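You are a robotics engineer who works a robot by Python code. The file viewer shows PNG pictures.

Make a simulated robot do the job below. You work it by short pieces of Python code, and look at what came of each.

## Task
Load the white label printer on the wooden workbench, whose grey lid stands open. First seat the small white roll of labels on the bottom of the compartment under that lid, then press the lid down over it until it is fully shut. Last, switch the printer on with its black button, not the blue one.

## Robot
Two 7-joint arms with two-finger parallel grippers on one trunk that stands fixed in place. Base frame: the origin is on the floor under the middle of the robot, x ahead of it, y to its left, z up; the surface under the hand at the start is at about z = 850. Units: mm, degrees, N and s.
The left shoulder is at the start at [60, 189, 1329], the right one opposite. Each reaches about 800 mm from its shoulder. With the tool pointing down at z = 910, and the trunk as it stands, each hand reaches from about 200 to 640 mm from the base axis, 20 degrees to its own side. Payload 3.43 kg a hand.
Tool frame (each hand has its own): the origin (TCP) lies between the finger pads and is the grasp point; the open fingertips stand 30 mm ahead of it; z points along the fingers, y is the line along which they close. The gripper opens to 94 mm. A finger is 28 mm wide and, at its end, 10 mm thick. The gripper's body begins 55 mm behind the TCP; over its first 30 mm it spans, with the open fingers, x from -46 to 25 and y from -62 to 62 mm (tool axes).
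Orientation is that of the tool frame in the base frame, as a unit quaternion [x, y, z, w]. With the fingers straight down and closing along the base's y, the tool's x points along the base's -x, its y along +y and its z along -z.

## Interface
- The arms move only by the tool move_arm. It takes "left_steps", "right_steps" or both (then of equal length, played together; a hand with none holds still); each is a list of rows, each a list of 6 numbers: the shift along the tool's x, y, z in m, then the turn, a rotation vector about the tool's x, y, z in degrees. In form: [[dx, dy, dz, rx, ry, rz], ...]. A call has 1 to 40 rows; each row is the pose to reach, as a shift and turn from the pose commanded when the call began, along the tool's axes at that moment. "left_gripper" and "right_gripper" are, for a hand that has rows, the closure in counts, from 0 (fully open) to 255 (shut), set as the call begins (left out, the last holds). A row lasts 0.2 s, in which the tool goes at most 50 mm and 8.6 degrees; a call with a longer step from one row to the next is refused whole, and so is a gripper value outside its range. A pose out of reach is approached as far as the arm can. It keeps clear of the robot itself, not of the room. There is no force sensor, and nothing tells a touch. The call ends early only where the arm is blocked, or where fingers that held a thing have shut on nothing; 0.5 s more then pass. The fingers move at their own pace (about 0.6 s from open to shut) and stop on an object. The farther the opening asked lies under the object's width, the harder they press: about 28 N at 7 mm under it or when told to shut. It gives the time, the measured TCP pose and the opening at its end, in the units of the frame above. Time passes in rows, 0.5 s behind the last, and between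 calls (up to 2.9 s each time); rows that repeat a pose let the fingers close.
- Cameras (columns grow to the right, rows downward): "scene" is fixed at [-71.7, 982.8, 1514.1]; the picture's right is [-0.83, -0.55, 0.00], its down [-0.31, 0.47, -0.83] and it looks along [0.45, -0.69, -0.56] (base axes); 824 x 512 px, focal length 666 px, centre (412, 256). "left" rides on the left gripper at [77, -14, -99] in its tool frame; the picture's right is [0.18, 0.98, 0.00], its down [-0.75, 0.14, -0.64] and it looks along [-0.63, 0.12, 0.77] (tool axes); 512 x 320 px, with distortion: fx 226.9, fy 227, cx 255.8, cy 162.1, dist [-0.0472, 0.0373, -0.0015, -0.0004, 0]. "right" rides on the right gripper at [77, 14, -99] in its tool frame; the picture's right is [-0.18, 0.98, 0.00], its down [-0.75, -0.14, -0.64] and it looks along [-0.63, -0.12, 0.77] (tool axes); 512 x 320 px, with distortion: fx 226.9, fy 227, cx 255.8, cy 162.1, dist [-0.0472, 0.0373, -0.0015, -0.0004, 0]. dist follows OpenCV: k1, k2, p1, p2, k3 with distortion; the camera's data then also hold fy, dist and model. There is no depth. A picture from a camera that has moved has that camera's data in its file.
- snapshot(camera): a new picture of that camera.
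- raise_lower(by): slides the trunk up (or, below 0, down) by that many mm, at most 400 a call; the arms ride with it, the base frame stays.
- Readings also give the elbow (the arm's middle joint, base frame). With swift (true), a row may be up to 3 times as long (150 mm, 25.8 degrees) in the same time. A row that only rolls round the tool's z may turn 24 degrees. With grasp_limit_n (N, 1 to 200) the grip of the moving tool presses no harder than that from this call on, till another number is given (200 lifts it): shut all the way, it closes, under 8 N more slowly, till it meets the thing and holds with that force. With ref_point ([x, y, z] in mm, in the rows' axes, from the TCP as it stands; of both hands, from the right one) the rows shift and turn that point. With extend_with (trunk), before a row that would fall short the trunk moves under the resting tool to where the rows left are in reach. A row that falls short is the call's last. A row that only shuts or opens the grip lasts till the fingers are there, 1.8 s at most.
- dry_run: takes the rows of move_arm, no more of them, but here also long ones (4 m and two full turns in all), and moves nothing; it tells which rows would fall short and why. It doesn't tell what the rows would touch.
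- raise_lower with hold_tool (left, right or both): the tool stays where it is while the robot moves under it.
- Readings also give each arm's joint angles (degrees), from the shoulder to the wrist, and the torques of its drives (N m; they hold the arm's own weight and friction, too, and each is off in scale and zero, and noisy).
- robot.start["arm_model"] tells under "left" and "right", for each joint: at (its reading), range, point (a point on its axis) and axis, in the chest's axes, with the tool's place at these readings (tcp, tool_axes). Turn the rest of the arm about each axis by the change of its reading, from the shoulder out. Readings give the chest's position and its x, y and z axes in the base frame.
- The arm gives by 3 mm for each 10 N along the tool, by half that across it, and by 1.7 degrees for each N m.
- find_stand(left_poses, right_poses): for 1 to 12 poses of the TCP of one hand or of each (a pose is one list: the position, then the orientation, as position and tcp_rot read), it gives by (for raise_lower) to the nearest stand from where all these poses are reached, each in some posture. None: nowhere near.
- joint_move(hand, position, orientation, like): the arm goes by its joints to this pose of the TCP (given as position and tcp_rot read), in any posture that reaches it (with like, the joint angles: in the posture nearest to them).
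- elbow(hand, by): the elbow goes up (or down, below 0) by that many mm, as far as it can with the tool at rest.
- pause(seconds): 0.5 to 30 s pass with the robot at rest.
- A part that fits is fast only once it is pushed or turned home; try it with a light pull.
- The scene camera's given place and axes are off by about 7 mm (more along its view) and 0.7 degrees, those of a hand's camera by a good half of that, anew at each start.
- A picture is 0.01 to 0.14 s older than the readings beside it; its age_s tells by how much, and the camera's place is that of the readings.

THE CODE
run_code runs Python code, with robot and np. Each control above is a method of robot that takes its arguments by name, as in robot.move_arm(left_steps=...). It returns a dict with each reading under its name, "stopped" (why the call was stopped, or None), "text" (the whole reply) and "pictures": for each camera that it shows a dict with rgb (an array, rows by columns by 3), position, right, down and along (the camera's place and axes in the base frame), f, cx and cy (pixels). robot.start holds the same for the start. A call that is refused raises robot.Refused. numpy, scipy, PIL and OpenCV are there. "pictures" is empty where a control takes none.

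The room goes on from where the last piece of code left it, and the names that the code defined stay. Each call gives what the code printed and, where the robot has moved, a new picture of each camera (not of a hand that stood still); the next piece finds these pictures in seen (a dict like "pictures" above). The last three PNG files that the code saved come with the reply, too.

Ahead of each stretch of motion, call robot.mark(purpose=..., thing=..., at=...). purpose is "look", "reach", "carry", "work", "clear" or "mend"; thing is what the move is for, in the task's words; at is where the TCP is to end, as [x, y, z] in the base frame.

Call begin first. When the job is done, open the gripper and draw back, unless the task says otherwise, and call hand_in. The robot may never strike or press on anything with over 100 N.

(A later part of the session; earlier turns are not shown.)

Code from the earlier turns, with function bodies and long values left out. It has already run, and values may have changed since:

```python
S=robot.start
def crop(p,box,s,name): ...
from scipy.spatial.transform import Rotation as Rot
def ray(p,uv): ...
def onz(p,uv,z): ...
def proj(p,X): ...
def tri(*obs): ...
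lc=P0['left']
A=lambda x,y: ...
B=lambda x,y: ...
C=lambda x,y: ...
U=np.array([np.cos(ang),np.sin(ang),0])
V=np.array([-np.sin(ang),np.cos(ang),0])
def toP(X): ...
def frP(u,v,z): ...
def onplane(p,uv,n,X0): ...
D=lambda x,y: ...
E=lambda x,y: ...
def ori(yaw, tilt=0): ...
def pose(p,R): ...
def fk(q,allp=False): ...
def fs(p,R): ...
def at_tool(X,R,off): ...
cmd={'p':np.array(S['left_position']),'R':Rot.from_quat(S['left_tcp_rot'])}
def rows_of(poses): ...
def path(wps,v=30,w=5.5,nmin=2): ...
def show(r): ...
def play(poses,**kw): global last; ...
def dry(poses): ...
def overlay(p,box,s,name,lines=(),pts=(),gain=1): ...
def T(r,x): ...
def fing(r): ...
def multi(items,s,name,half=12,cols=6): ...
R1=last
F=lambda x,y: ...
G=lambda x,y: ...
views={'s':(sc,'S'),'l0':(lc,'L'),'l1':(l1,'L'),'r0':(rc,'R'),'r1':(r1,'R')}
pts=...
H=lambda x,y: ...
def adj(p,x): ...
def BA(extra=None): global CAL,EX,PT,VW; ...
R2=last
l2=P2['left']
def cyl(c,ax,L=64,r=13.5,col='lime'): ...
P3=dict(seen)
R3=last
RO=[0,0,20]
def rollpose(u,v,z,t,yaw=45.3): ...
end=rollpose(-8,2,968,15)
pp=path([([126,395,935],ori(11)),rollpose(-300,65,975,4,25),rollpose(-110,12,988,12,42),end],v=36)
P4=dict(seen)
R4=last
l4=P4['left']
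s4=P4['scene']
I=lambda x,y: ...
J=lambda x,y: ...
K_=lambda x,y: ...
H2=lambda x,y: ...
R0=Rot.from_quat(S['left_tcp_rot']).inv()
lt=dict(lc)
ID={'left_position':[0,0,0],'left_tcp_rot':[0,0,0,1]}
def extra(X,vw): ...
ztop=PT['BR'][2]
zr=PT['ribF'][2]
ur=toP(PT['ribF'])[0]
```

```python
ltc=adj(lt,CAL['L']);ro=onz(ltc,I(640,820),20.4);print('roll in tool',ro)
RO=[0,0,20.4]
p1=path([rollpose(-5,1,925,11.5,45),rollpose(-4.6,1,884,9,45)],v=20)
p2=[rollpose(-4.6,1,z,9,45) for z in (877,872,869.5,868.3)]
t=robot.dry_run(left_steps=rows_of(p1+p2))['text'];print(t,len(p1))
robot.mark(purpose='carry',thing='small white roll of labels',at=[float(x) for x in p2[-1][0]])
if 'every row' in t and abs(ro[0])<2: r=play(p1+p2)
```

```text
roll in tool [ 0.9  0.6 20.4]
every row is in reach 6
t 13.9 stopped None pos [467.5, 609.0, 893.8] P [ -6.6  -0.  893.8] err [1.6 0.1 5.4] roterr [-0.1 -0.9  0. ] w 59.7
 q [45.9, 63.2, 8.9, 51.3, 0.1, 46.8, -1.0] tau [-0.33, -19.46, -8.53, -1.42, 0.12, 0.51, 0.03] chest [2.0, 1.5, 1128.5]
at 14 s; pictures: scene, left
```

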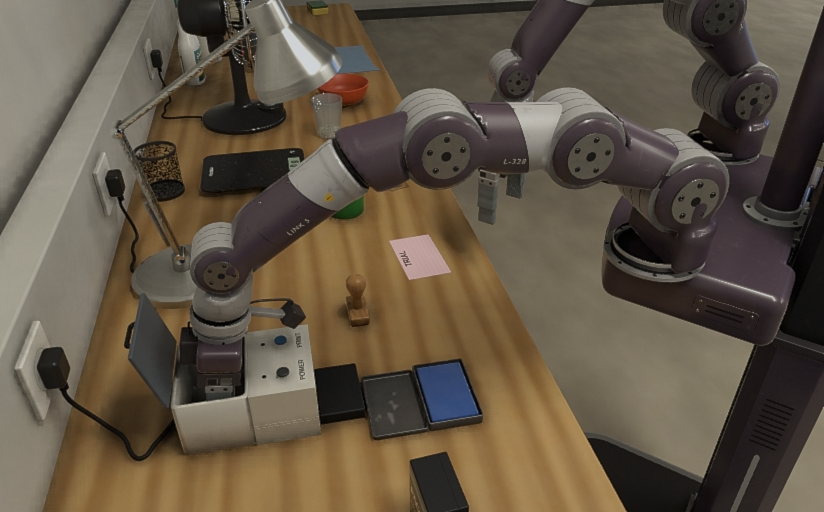

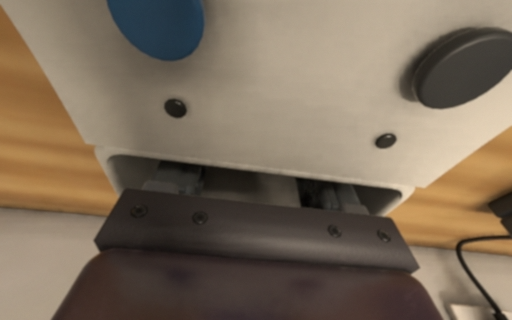

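```python
P5=dict(seen);R5=last;l5=P5['left'];s5=P5['scene']
def rect(u0,u1,v0,v1,z,col='lime'): return [([frP(u0,v0,z),frP(u1,v0,z),frP(u1,v1,z),frP(u0,v1,z),frP(u0,v0,z)],col)]
overlay(adj(l5,CAL['L']),(60,80,460,280),4,'a.png',rect(-44,36,-55,55,934.4),[(PT[k],'red') for k in('led1','led2','BR','BL')],gain=1.8)
overlay(adj(s5,CAL['S']),(160,320,290,460),8,'b.png',fing(last)+rect(11.2,14.2,-40,40,865),gain=1.6)
print('from pic',toP(l5['position']-Rot.from_quat(last['left_tcp_rot']).apply(lt['position'])))
views['l5']=(l5,'L')
pts['led1']['l5']=(385.5,140.5);pts['led2']['l5']=(175,107.5);pts['BR']['l5']=(84,143);pts['BL']['l5']=(426,187)
multi([(l5,pts[k]['l5']) for k in('led1','led2','BR','BL')],8,'c.png',half=18)
BA(extra)
for n,x in(('roll',[.9,0,20.4]),('rear tip edge',[-14,35,30]),('front tip edge',[14,35,30]),('body front',[24,0,-55])): print(n,toP(T(last,x)))
```

```text
from pic [ -7.2  -0.2 893.5]
rms 0.5170563935031368 {'S': array([ 1.6 , -1.1 , -1.  ,  0.11,  0.16,  0.27]), 'L': array([-0.  , -0.22, -8.05, -0.03, -0.  ,  0.5 ]), 'R': array([ 4.31, -4.38,  1.53,  0.03,  0.42,  0.07])} [ 23.9  -63.6   39.22  21.48  15.27 -47.74   7.49]
ink1 [182.1 437.  862.4] P [-329.6   81.8  862.4] sd [0.8 0.8 1.4]
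ink2 [251.4 366.5 863.5] P [-330.9  -17.1  863.5] sd [1.1 0.9 1.5]
ink3 [226.  479.8 862.8] P [-268.3   80.7  862.8] sd [0.9 0.8 1.3]
c1 [477.3  86.4 850. ] P [-371.1 -374.6  850. ] sd [1.8 1.8 1.4]
c2 [379.8 168.2 849.9] P [-381.6 -247.8  849.9] sd [1.5 1.5 1.3]
c3 [428.2 225.7 850. ] P [-306.7 -241.7  850. ] sd [1.6 1.6 1.4]
c4 [526.3 144.3 850. ] P [-295.6 -368.7  850. ] sd [1.9 1.7 1.4]
black [387.4 570.  938.6] P [-90.6  29.5 938.6] sd [1.7 1.3 2.1]
blue [430.4 527.3 938.4] P [-90.7 -31.2 938.4] sd [1.9 1.5 2.2]
FR [423.9 481.6 934.1] P [-127.8  -58.7  934.1] sd [1.2 1.1 0.9]
FL [339.9 565.4 934.1] P [-127.3   60.   934.1] sd [1.  0.9 0.9]
led1 [403.9 586.3 934.9] P [-67.5  29.2 934.9] sd [0.5 0.7 1. ]
led2 [446.  544.2 934.9] P [-67.7 -30.4 934.9] sd [0.7 0.6 1.1]
rollN [115.2 423.5 863.7] P [-386.2  119.9  863.7] sd [0.7 0.7 1.1]
rollF [127.8 359.9 863.7] P [-422.6   66.2  863.7] sd [0.7 0.6 1.1]
BR [481.4 537.1 934.2] P [-47.9 -60.4 934.2] sd [0.8 0.6 0.9]
BL [396.4 621.5 934.1] P [-47.7  59.3 934.1] sd [0.5 0.7 0.9]
ribF [510.  594.  864.6] P [ 12.7 -40.7 864.6] sd [1.1 0.8 1.6]
roll [ -4.   -0.  873.5]
rear tip edge [ 12.5  34.9 866.7]
front tip edge [-15.   35.1 861.9]
body front [-39.7   0.  943.9]
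at 14 s; pictures: a.png, b.png, c.png
```

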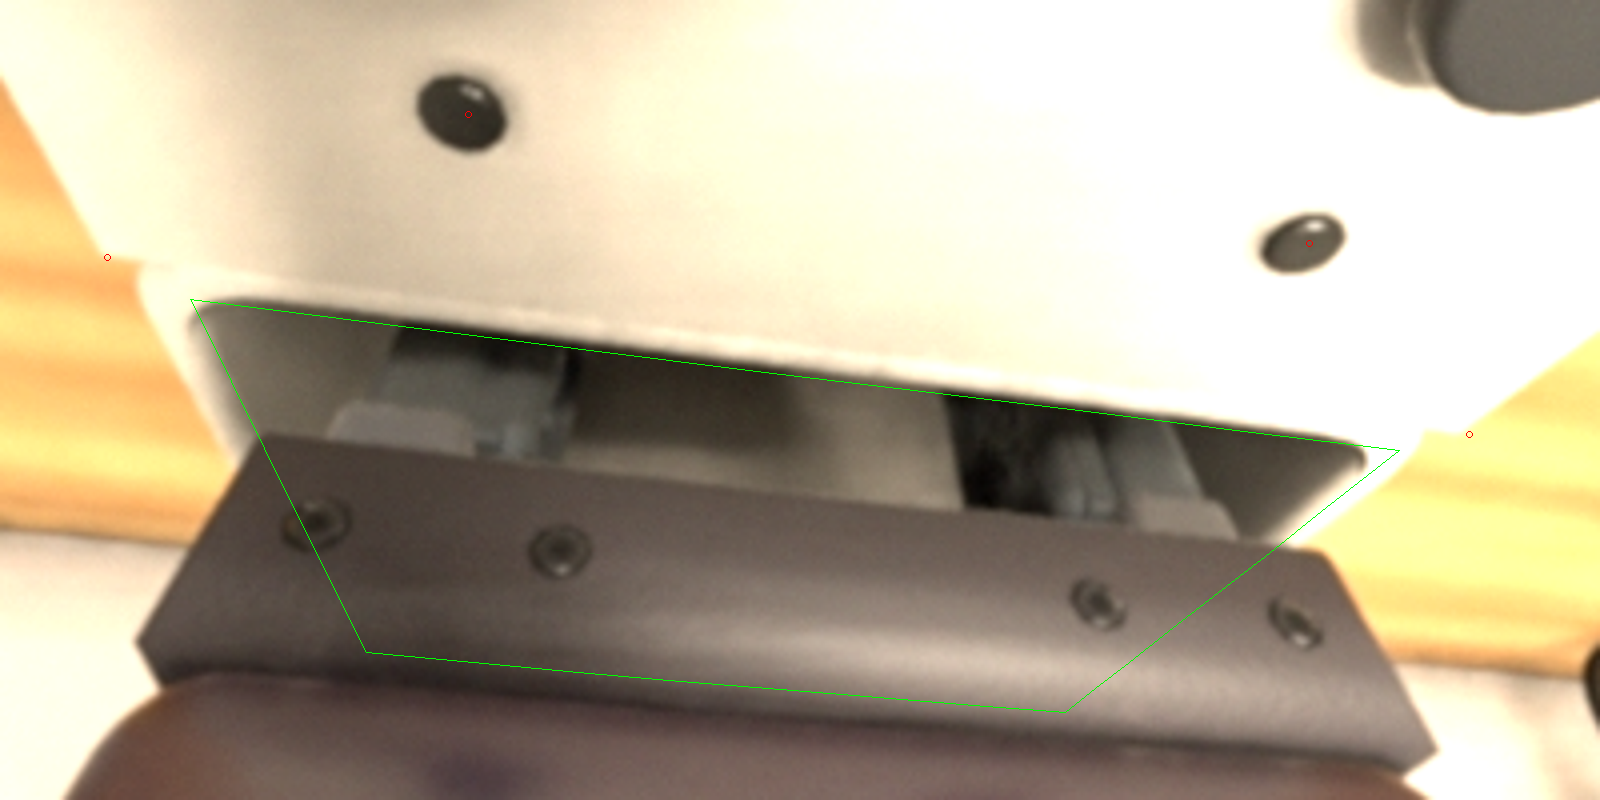

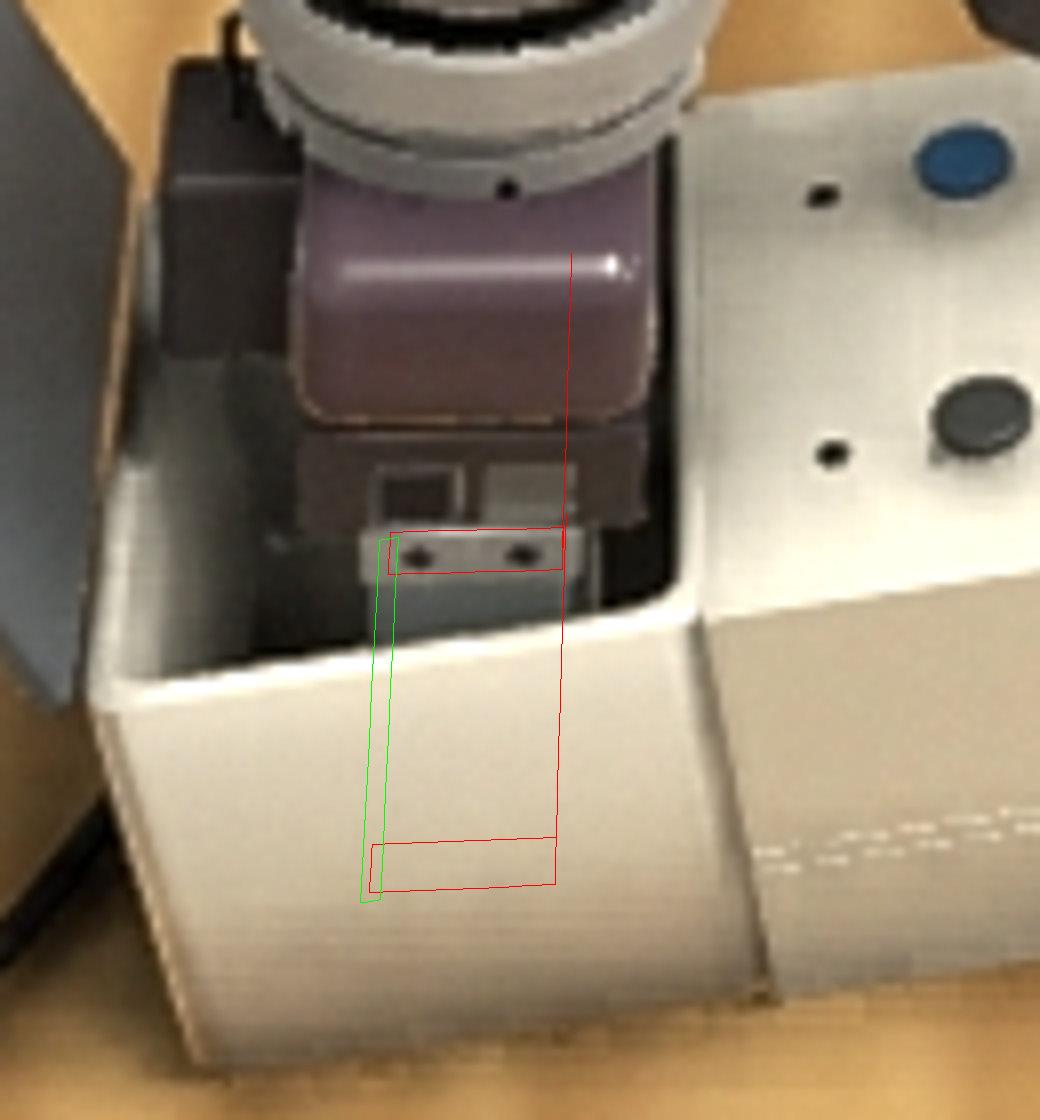

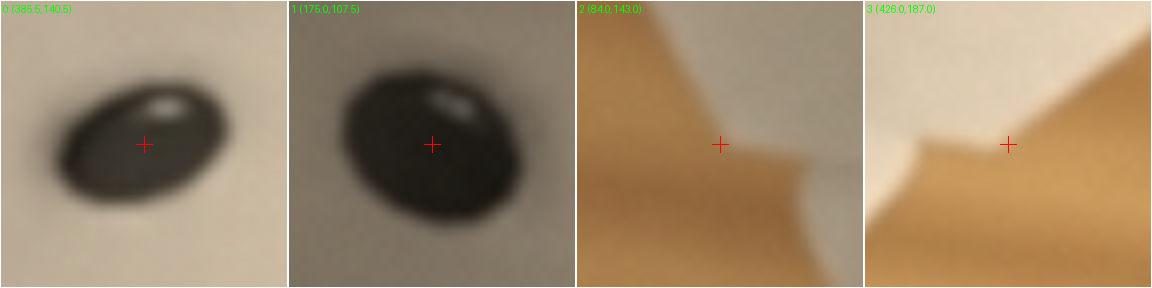

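```python
up=rollpose(0,0.5,985,18,45)
robot.mark(purpose='clear',thing='small white roll of labels',at=[float(x) for x in up[0]])
rel=rollpose(-4.6,0.6,871.5,9,45)
r=play([rel]*3,left_gripper=63)
if not r['stopped'] and r['left_width']>67:
    pp=path([rollpose(-4.6,0.6,925,11.5,45),up],v=26)
    t=robot.dry_run(left_steps=rows_of(pp))['text'];print(t,len(pp))
    if 'every row' in t: r=play(pp)
```

```text
t 14.5 stopped None pos [467.8, 608.6, 893.9] P [ -6.6  -0.5 893.9] err [1.6 0.  2.3] roterr [-0.1 -0.4 -0. ] w 71.2
 q [45.9, 63.0, 8.8, 51.4, 0.1, 47.3, -1.0] tau [-0.31, -24.62, -11.7, -2.54, -0.04, 0.5, 0.02] chest [2.6, 1.6, 1128.4]
every row is in reach 6
t 16.2 stopped None pos [468.3, 608.7, 1005.4] P [  -6.2   -0.8 1005.4] err [ 1.  -0.9  1. ] roterr [-0.1  0.2  0. ] w 71.2
 q [45.8, 45.6, 10.4, 62.2, 0.2, 43.8, -0.9] tau [0.32, -25.42, -14.6, -4.87, 0.04, -0.25, 0.0] chest [2.1, 2.7, 1128.9]
at 16 s; pictures: scene, left
```

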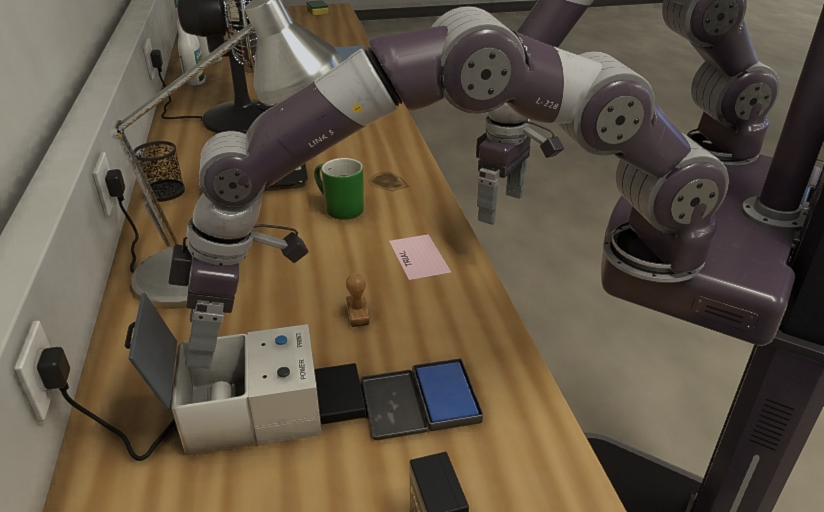

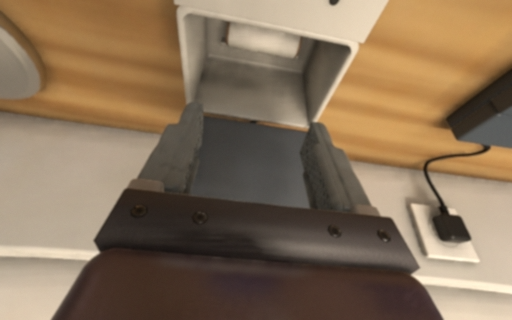

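```python
P6=dict(seen);R6=last;l6=adj(P6['left'],CAL['L']);s6=adj(P6['scene'],CAL['S'])
HU,HZ=42.5,936.5
def lidpt(phi,r,n,v=0):
    a=np.radians(phi);return frP(HU-r*np.cos(a)+n*np.sin(a),v,HZ+r*np.sin(a)+n*np.cos(a))
def lid(phi,n=-1.5): return [([lidpt(phi,1,n,-60),lidpt(phi,87,n,-60),lidpt(phi,87,n,59),lidpt(phi,1,n,59),lidpt(phi,1,n,-60)],'cyan')]
L=cyl(frP(-4,0,868),V)+rect(11.2,14.2,-40,40,865,'red')+lid(105)
overlay(l6,(160,0,390,160),6,'a.png',L,[(PT[k],'red') for k in('led1','led2','BR','BL')],gain=1.4)
overlay(s6,(115,285,325,460),7,'b.png',L,[(PT[k],'red') for k in('led1','led2','BR','BL','black','FR','FL')],gain=1.4)
```

```text
at 16 s; pictures: a.png, b.png
```

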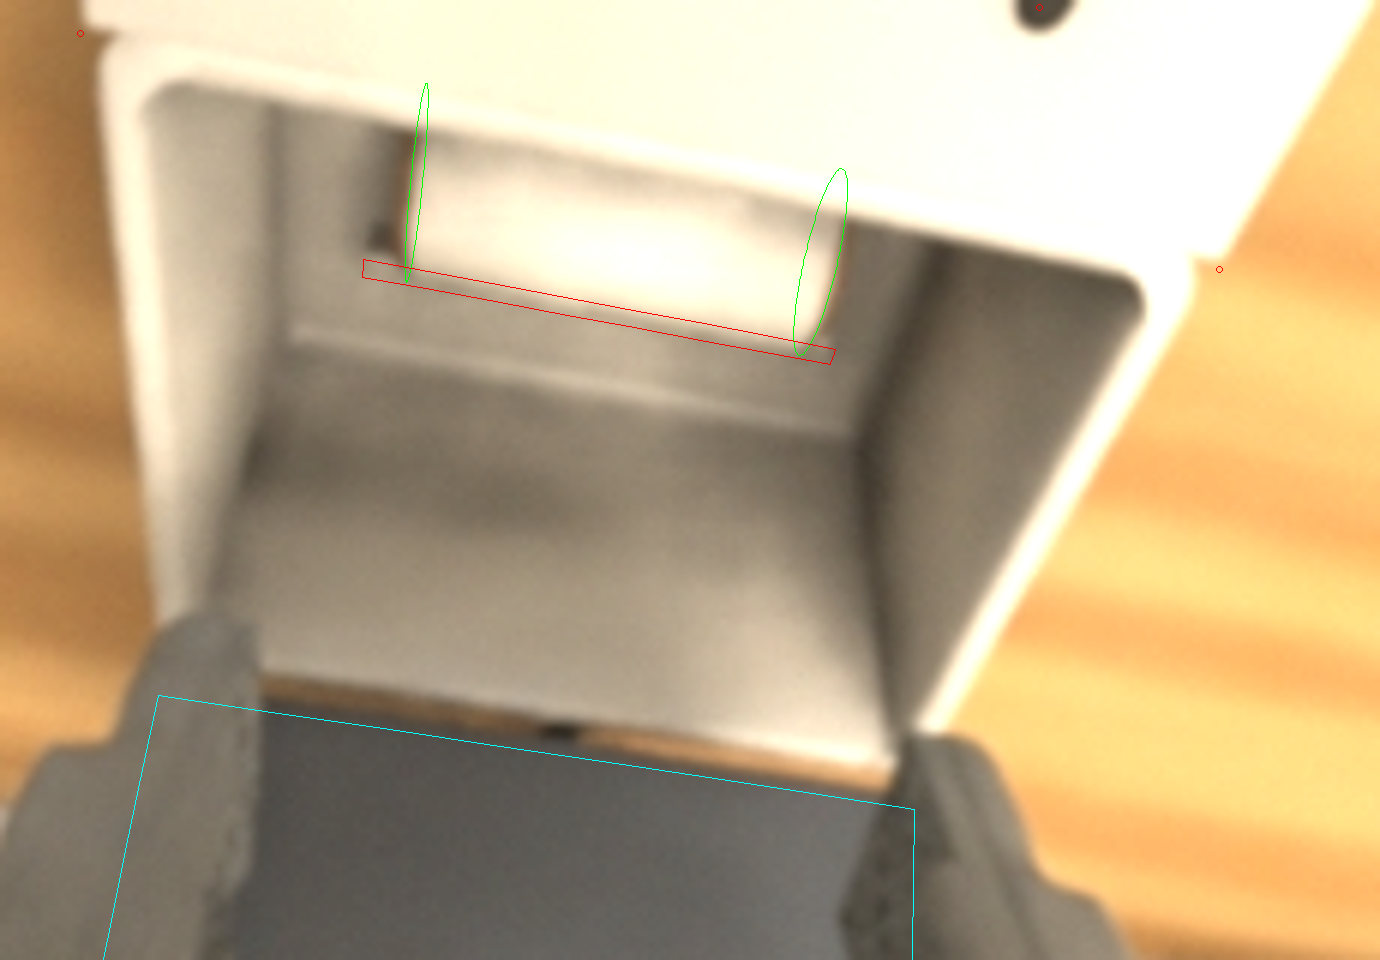

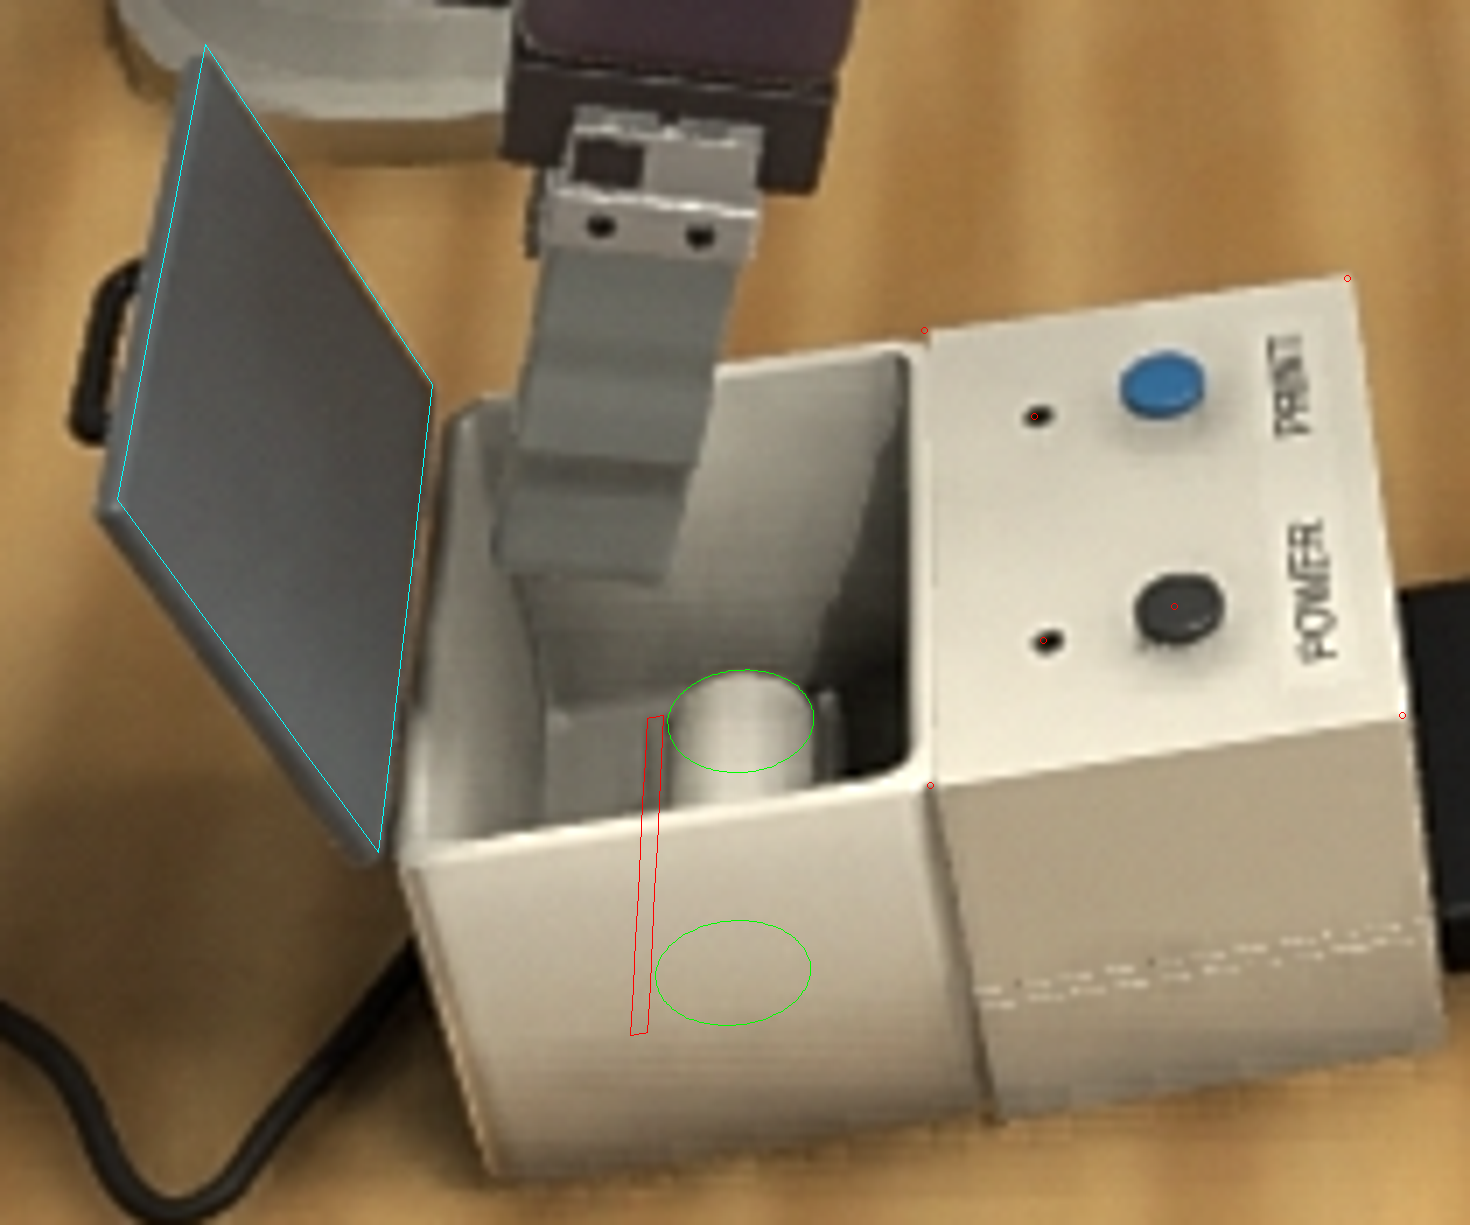

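```python
def Fpose(u,z,t,v=0.5):
    R=ori(45,t);return (at_tool(frP(u,v,z),R,[14,0,30]),R)
pp=path([Fpose(20,1015,27),Fpose(58,1030,33),Fpose(80,1007.5,36)],v=20)
for p,R in pp: print(toP(p+R.apply([14,0,30])),toP(p+R.apply([-14,0,30])))
t=robot.dry_run(left_steps=rows_of(pp))['text'];print(t,len(pp))
robot.mark(purpose='reach',thing='grey lid',at=[float(x) for x in pp[-1][0]])
if 'every row' in t: r=play(pp)
overlay(adj(robot.snapshot(camera='scene')['pictures']['scene'],CAL['S']),(100,230,300,430),6,'b.png',fing(last)+lid(105),gain=1.4)
```

```text
[ -6.6   0.5 981.3] [ 19.8   0.4 990.7]
[  1.    0.5 995. ] [  26.9    0.4 1005.6]
[  12.5    0.5 1008.8] [  37.8    0.4 1020.8]
[  27.9    0.5 1019.8] [  52.5    0.4 1033.2]
[  48.6    0.5 1028.4] [  72.4    0.4 1043.1]
[  64.1    0.5 1028.3] [  87.4    0.4 1044. ]
[  74.3    0.5 1017.8] [  97.2    0.4 1034. ]
[  80.     0.5 1007.5] [ 102.7    0.4 1024. ]
every row is in reach 8
t 18.8 stopped None pos [522.3, 665.9, 1041.1] P [  72.4    1.  1041.1] err [-1.3 -0.6  1.1] roterr [-0.  -0.  -0.2] w 71.2
 q [46.0, 51.3, 8.0, 52.6, 1.1, 32.0, -1.6] tau [0.13, -26.96, -15.15, -5.04, 0.03, -0.43, 0.02] chest [2.2, 2.9, 1128.9]
at 19 s; pictures: scene, left, b.png
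```

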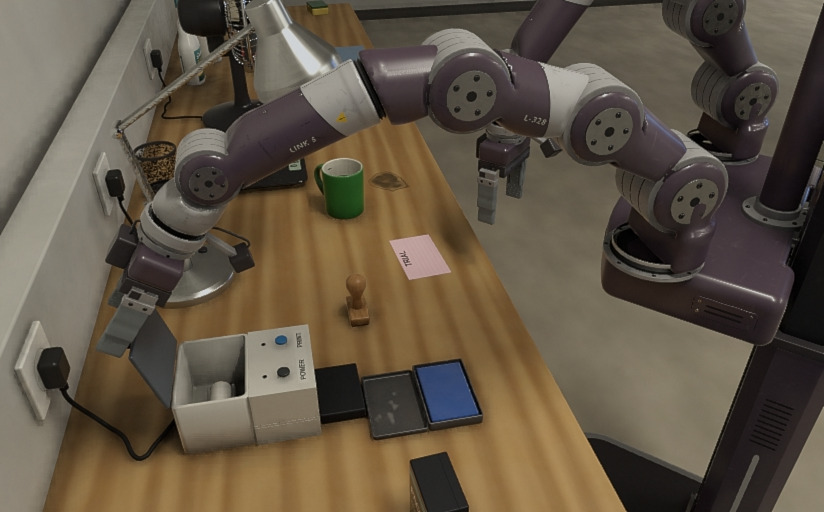

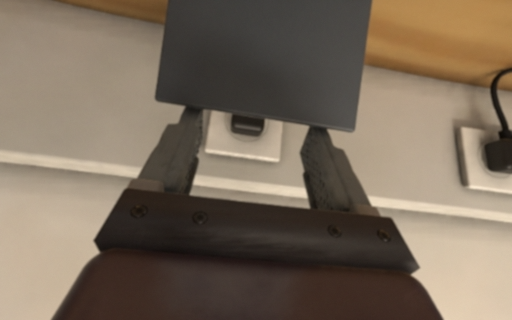

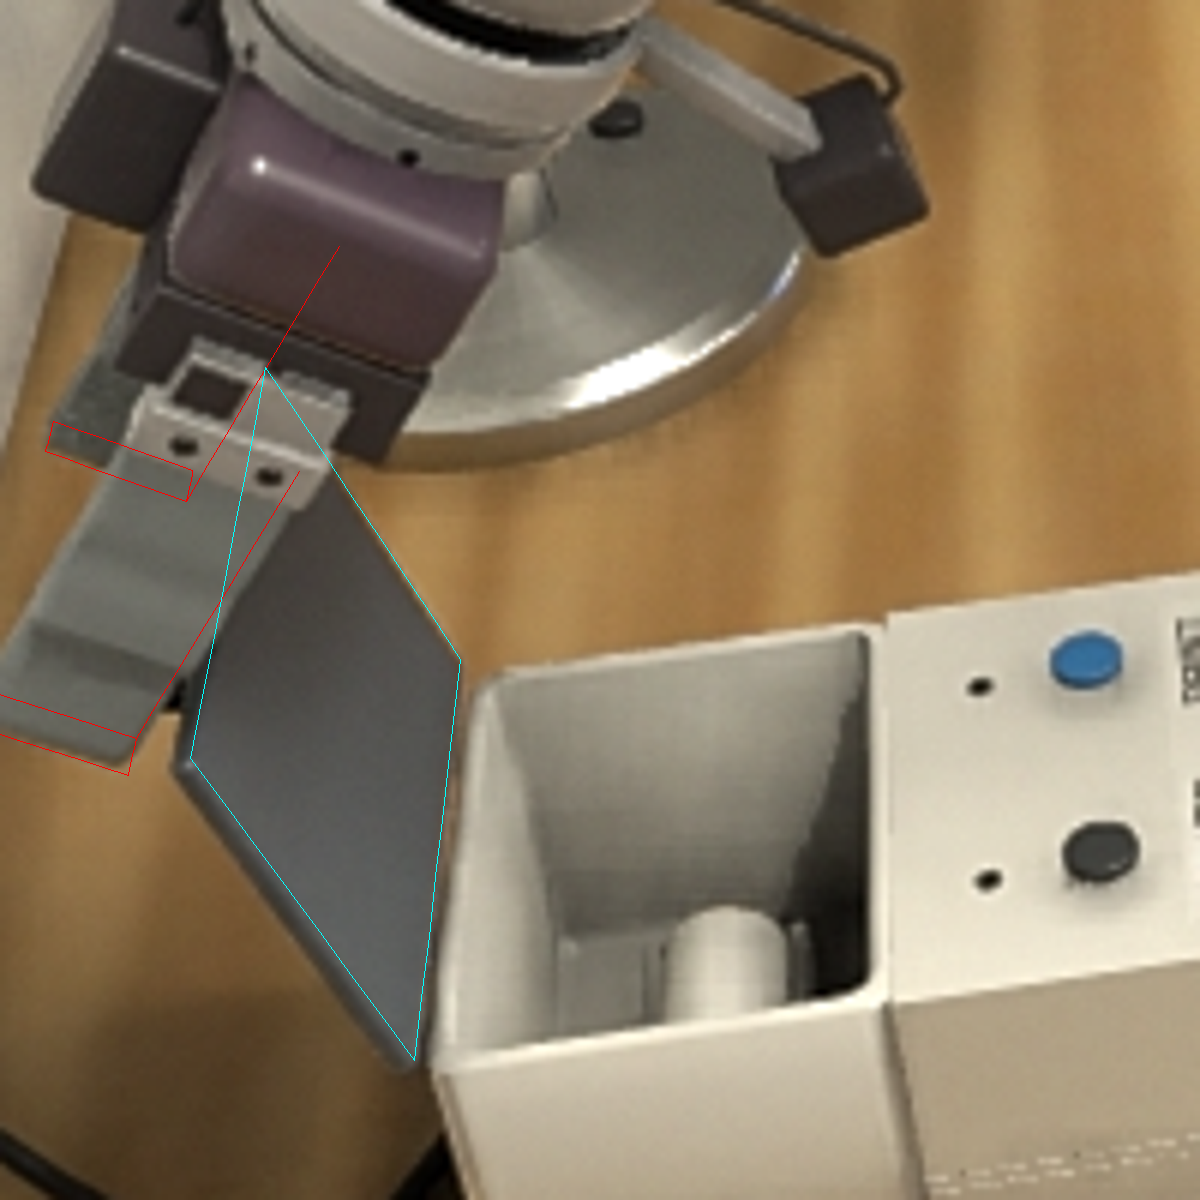

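```python
HU,HZ=41.3,935.3
def arc(phi):
    th=12+phi*24/105;ov=14+3*np.clip((phi-70)/35,0,1)
    if phi>90-th:
        e=toP(lidpt(phi,88.3,2.6));u=e[0]+ov*np.sin(np.radians(th));z=e[2]-ov*np.cos(np.radians(th))
    else:
        e=toP(lidpt(phi,88.3-ov,2.6));u,z=e[0],e[2]
    return Fpose(u,z-1,th)
allp=[arc(f) for f in (103,97,90,83,78,70,60,50,40,30,20,11,5,1)]
print(robot.dry_run(left_steps=rows_of(allp))['text'])
robot.mark(purpose='work',thing='grey lid',at=[float(x) for x in arc(0)[0]])
r=play(allp[:5])
```

```text
every row is in reach
t 20.3 stopped None pos [491.9, 635.1, 1042.8] P [  29.1    1.  1042.8] err [-0.9 -0.3  1.3] roterr [-0.3  0.2 -0. ] w 71.2
 q [46.0, 43.0, 11.0, 61.8, 0.6, 34.3, -1.3] tau [-0.35, -24.92, -15.07, -4.99, -0.08, -0.34, 0.05] chest [2.0, 2.8, 1128.9]
at 20 s; pictures: scene, left
```

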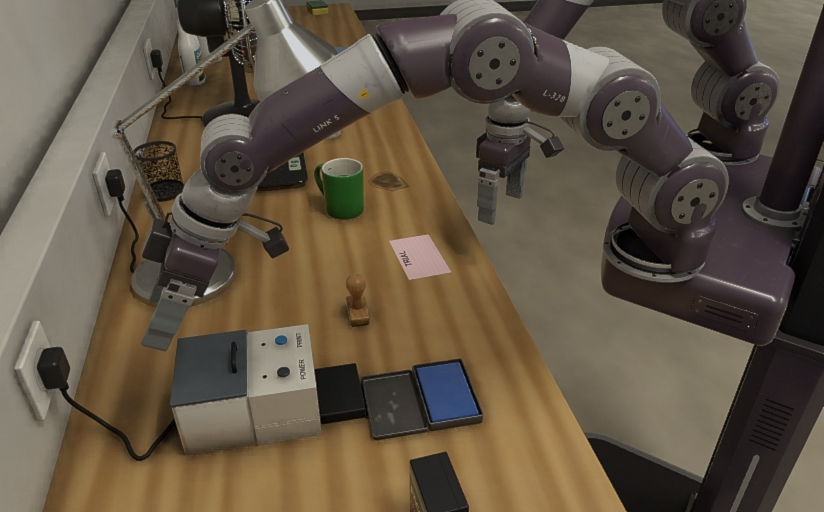

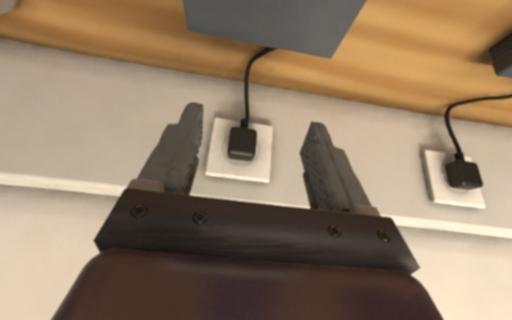

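```python
P7=dict(seen);s7=adj(P7['scene'],CAL['S'])
overlay(s7,(160,315,330,460),8,'a.png',gain=1.5)
overlay(s7,(160,315,330,460),8,'b.png',rect(-48.5,39.5,-60,59,938.2)+rect(-33,-5,35.6,45.6,938.2,'red')+rect(-33,-5,-35.6,-45.6,938.2,'red'),gain=1.5)
```

```text
at 20 s; pictures: a.png, b.png
```

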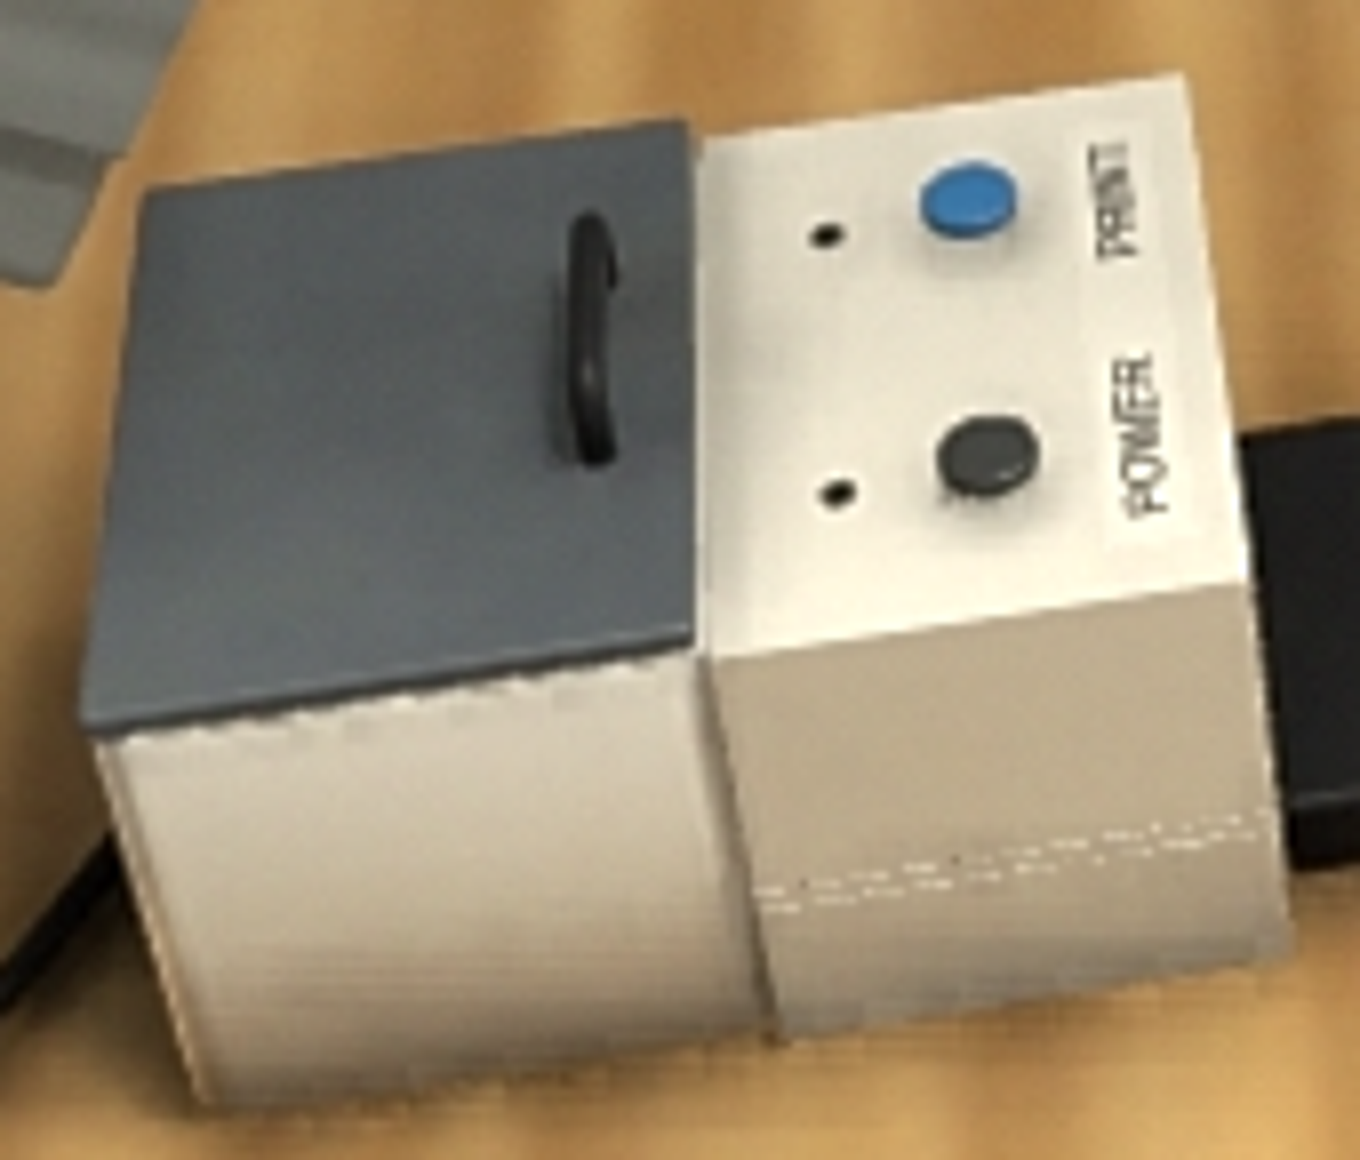

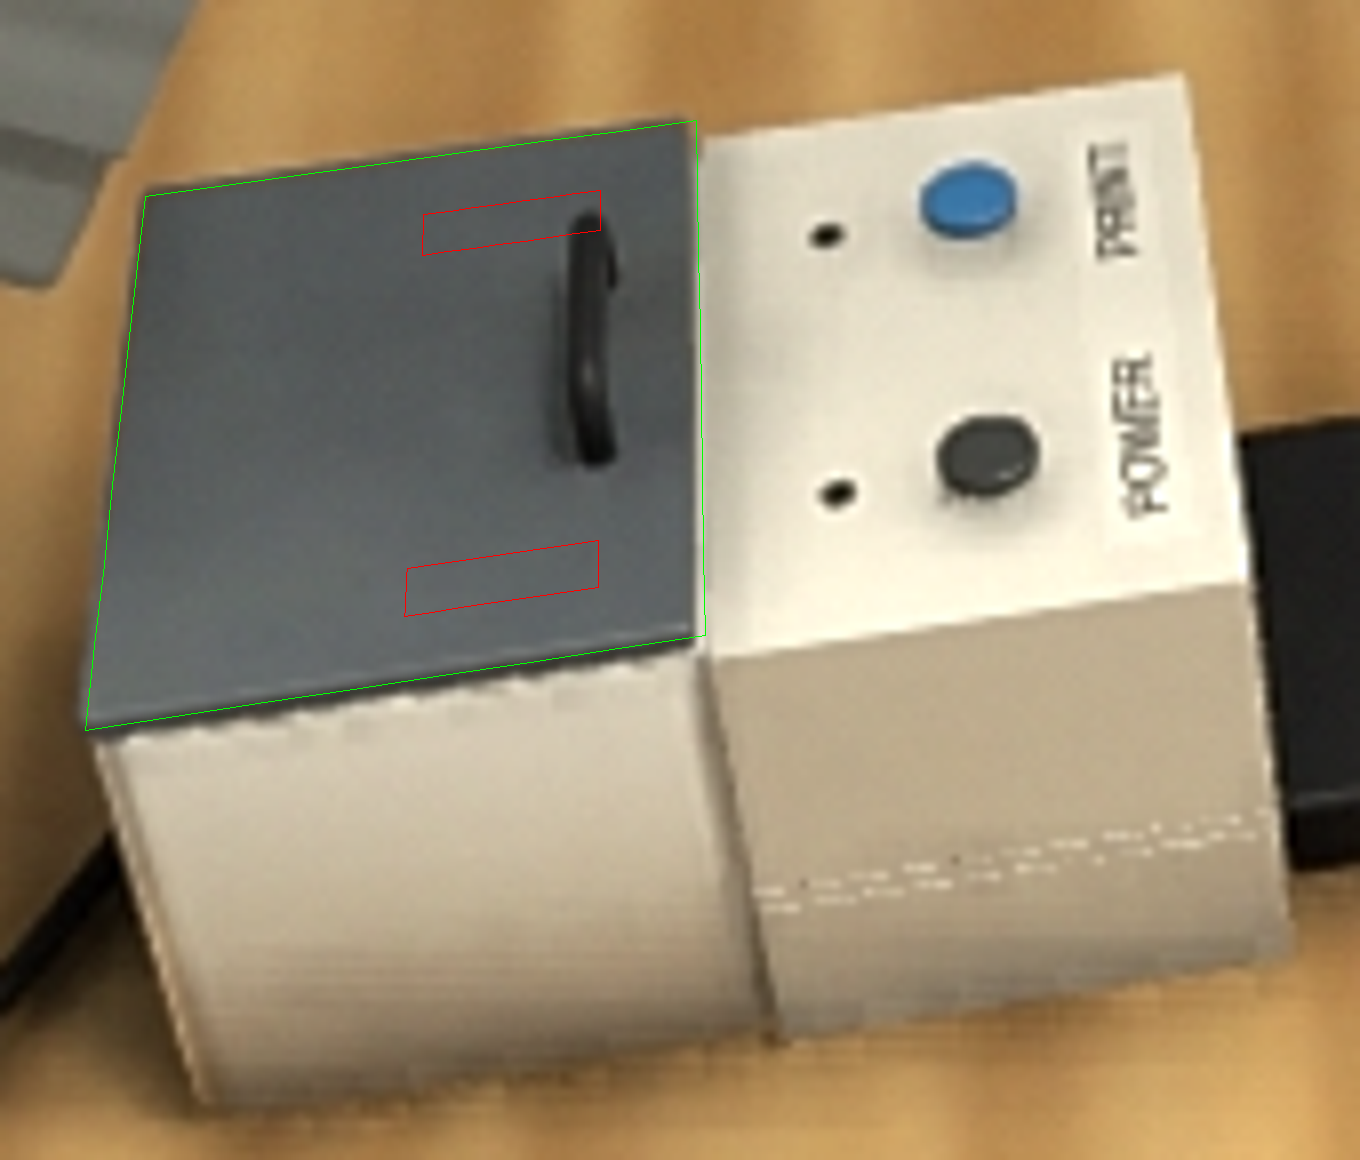

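```python
pp=path([Fpose(-18,978,16),Fpose(-33,951,9)],v=24)+[Fpose(-33,z,9) for z in (944,939,935.5,933.5)]
t=robot.dry_run(left_steps=rows_of(pp))['text'];print(t,len(pp))
robot.mark(purpose='work',thing='grey lid',at=[float(x) for x in pp[-1][0]])
if 'every row' in t: r=play(pp)
print('tip',toP(T(last,[14,0,30])))
s8=adj(robot.snapshot(camera='scene')['pictures']['scene'],CAL['S'])
overlay(s8,(160,315,330,460),8,'a.png',gain=1.5)
```

```text
every row is in reach 9
t 22.2 stopped None pos [452.9, 597.4, 972.6] P [-25.1   2.2 972.6] err [-2.1  0.3  7.3] roterr [ 0.1 -0.4  0. ] w 71.2
 q [46.0, 50.9, 9.7, 58.2, 0.2, 51.7, -1.1] tau [-0.82, -15.02, -7.68, -1.67, 0.22, 0.15, 0.01] chest [1.2, 1.8, 1129.4]
tip [-34.    2.2 940.7]
at 22 s; pictures: scene, left, a.png
```

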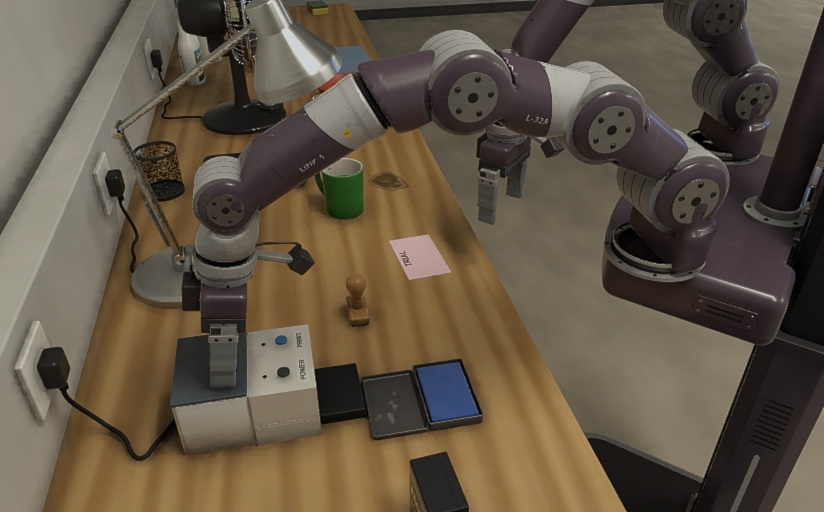

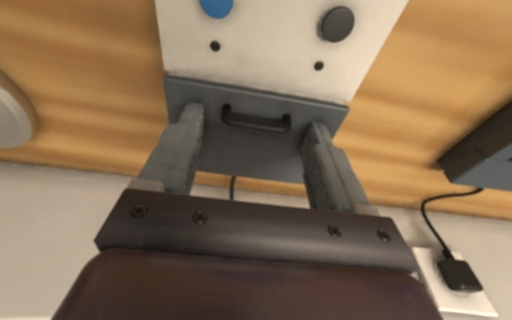

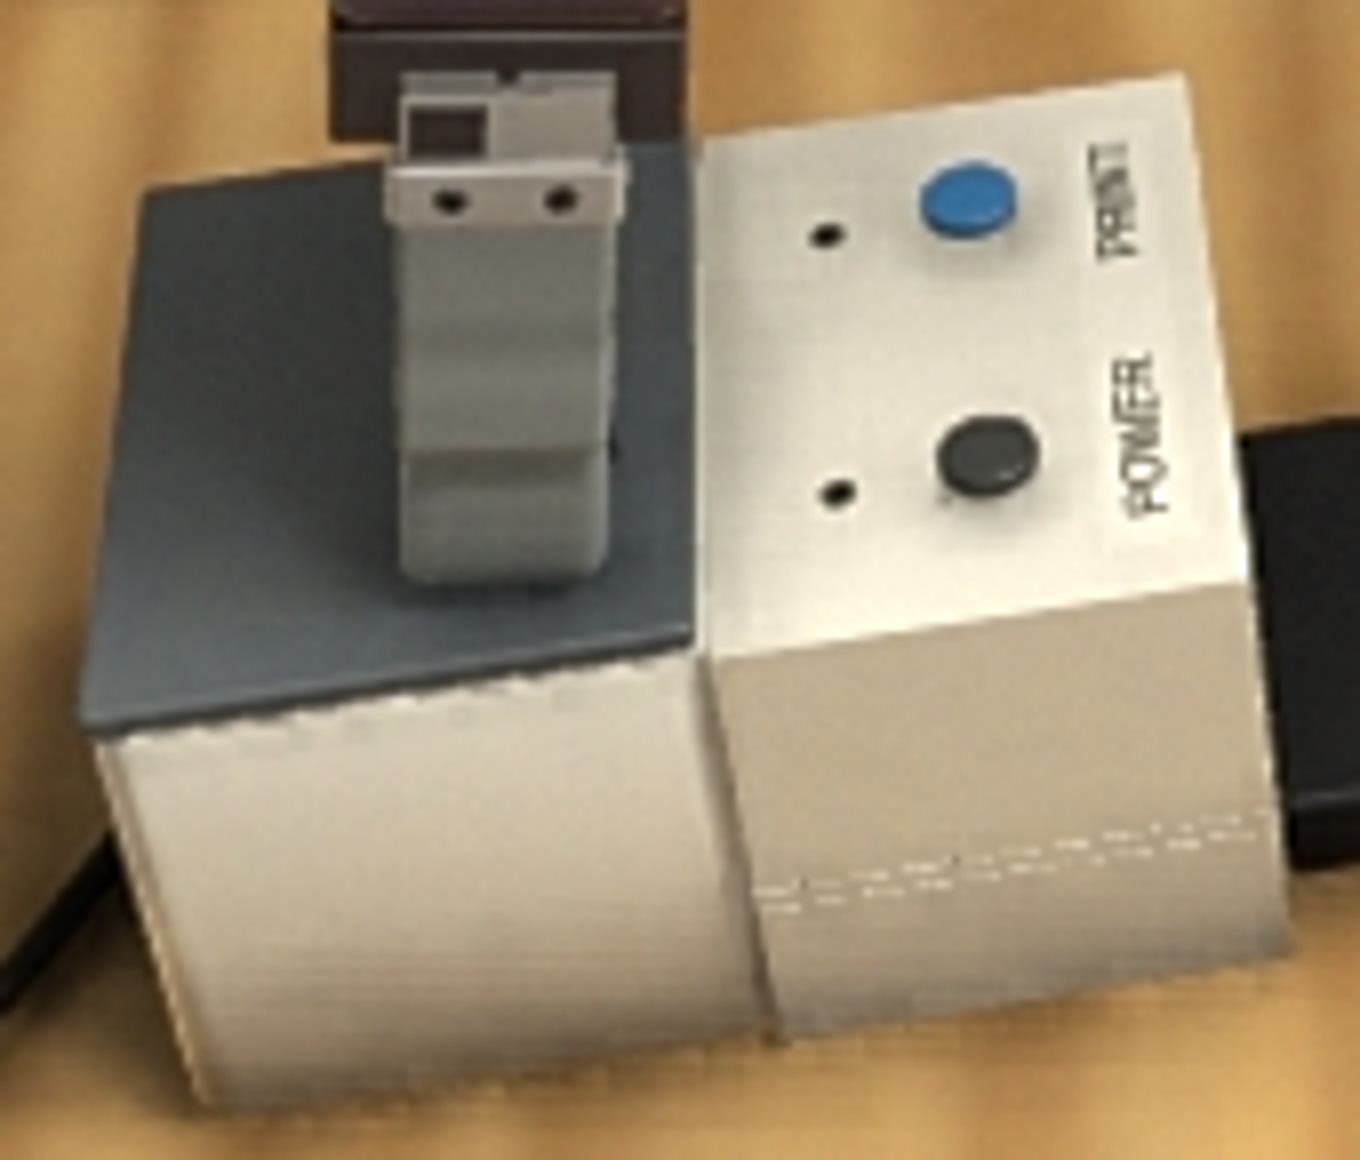

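```python
P8=dict(seen);l8=adj(P8['left'],CAL['L'])
overlay(l8,(150,0,390,160),6,'a.png',pts=[(PT[k],'red') for k in('led1','led2','BR','BL','black')],gain=1.3)
M_=lambda x,y:(160+x/8-.5,315+y/8-.5)
for n,a,b in [('black',M_(988,452),(337.5,24)),('led1',M_(838,493),(318.5,65.5)),('lid FL',M_(692,627),(349,109)),('lid FR',M_(686,119),(163,77))]:
    X,e=tri((s7,a),(l8,b));print(n,toP(X),e)
print(toP(onplane(s7,M_(82,720),V,frP(0,58.5,0))),toP(onplane(s7,M_(692,627),V,frP(0,58.5,0))))
```

```text
black [-90.9  29.6 938.9] [0.6, 0.6]
led1 [-67.8  29.6 935.2] [0.7, 0.7]
lid FL [-46.2  58.2 939.9] [0.7, 0.7]
lid FR [-46.9 -58.3 940.5] [0.4, 0.4]
[ 39.6  58.5 939.9] [-46.9  58.5 939.8]
at 22 s; pictures: a.png
```

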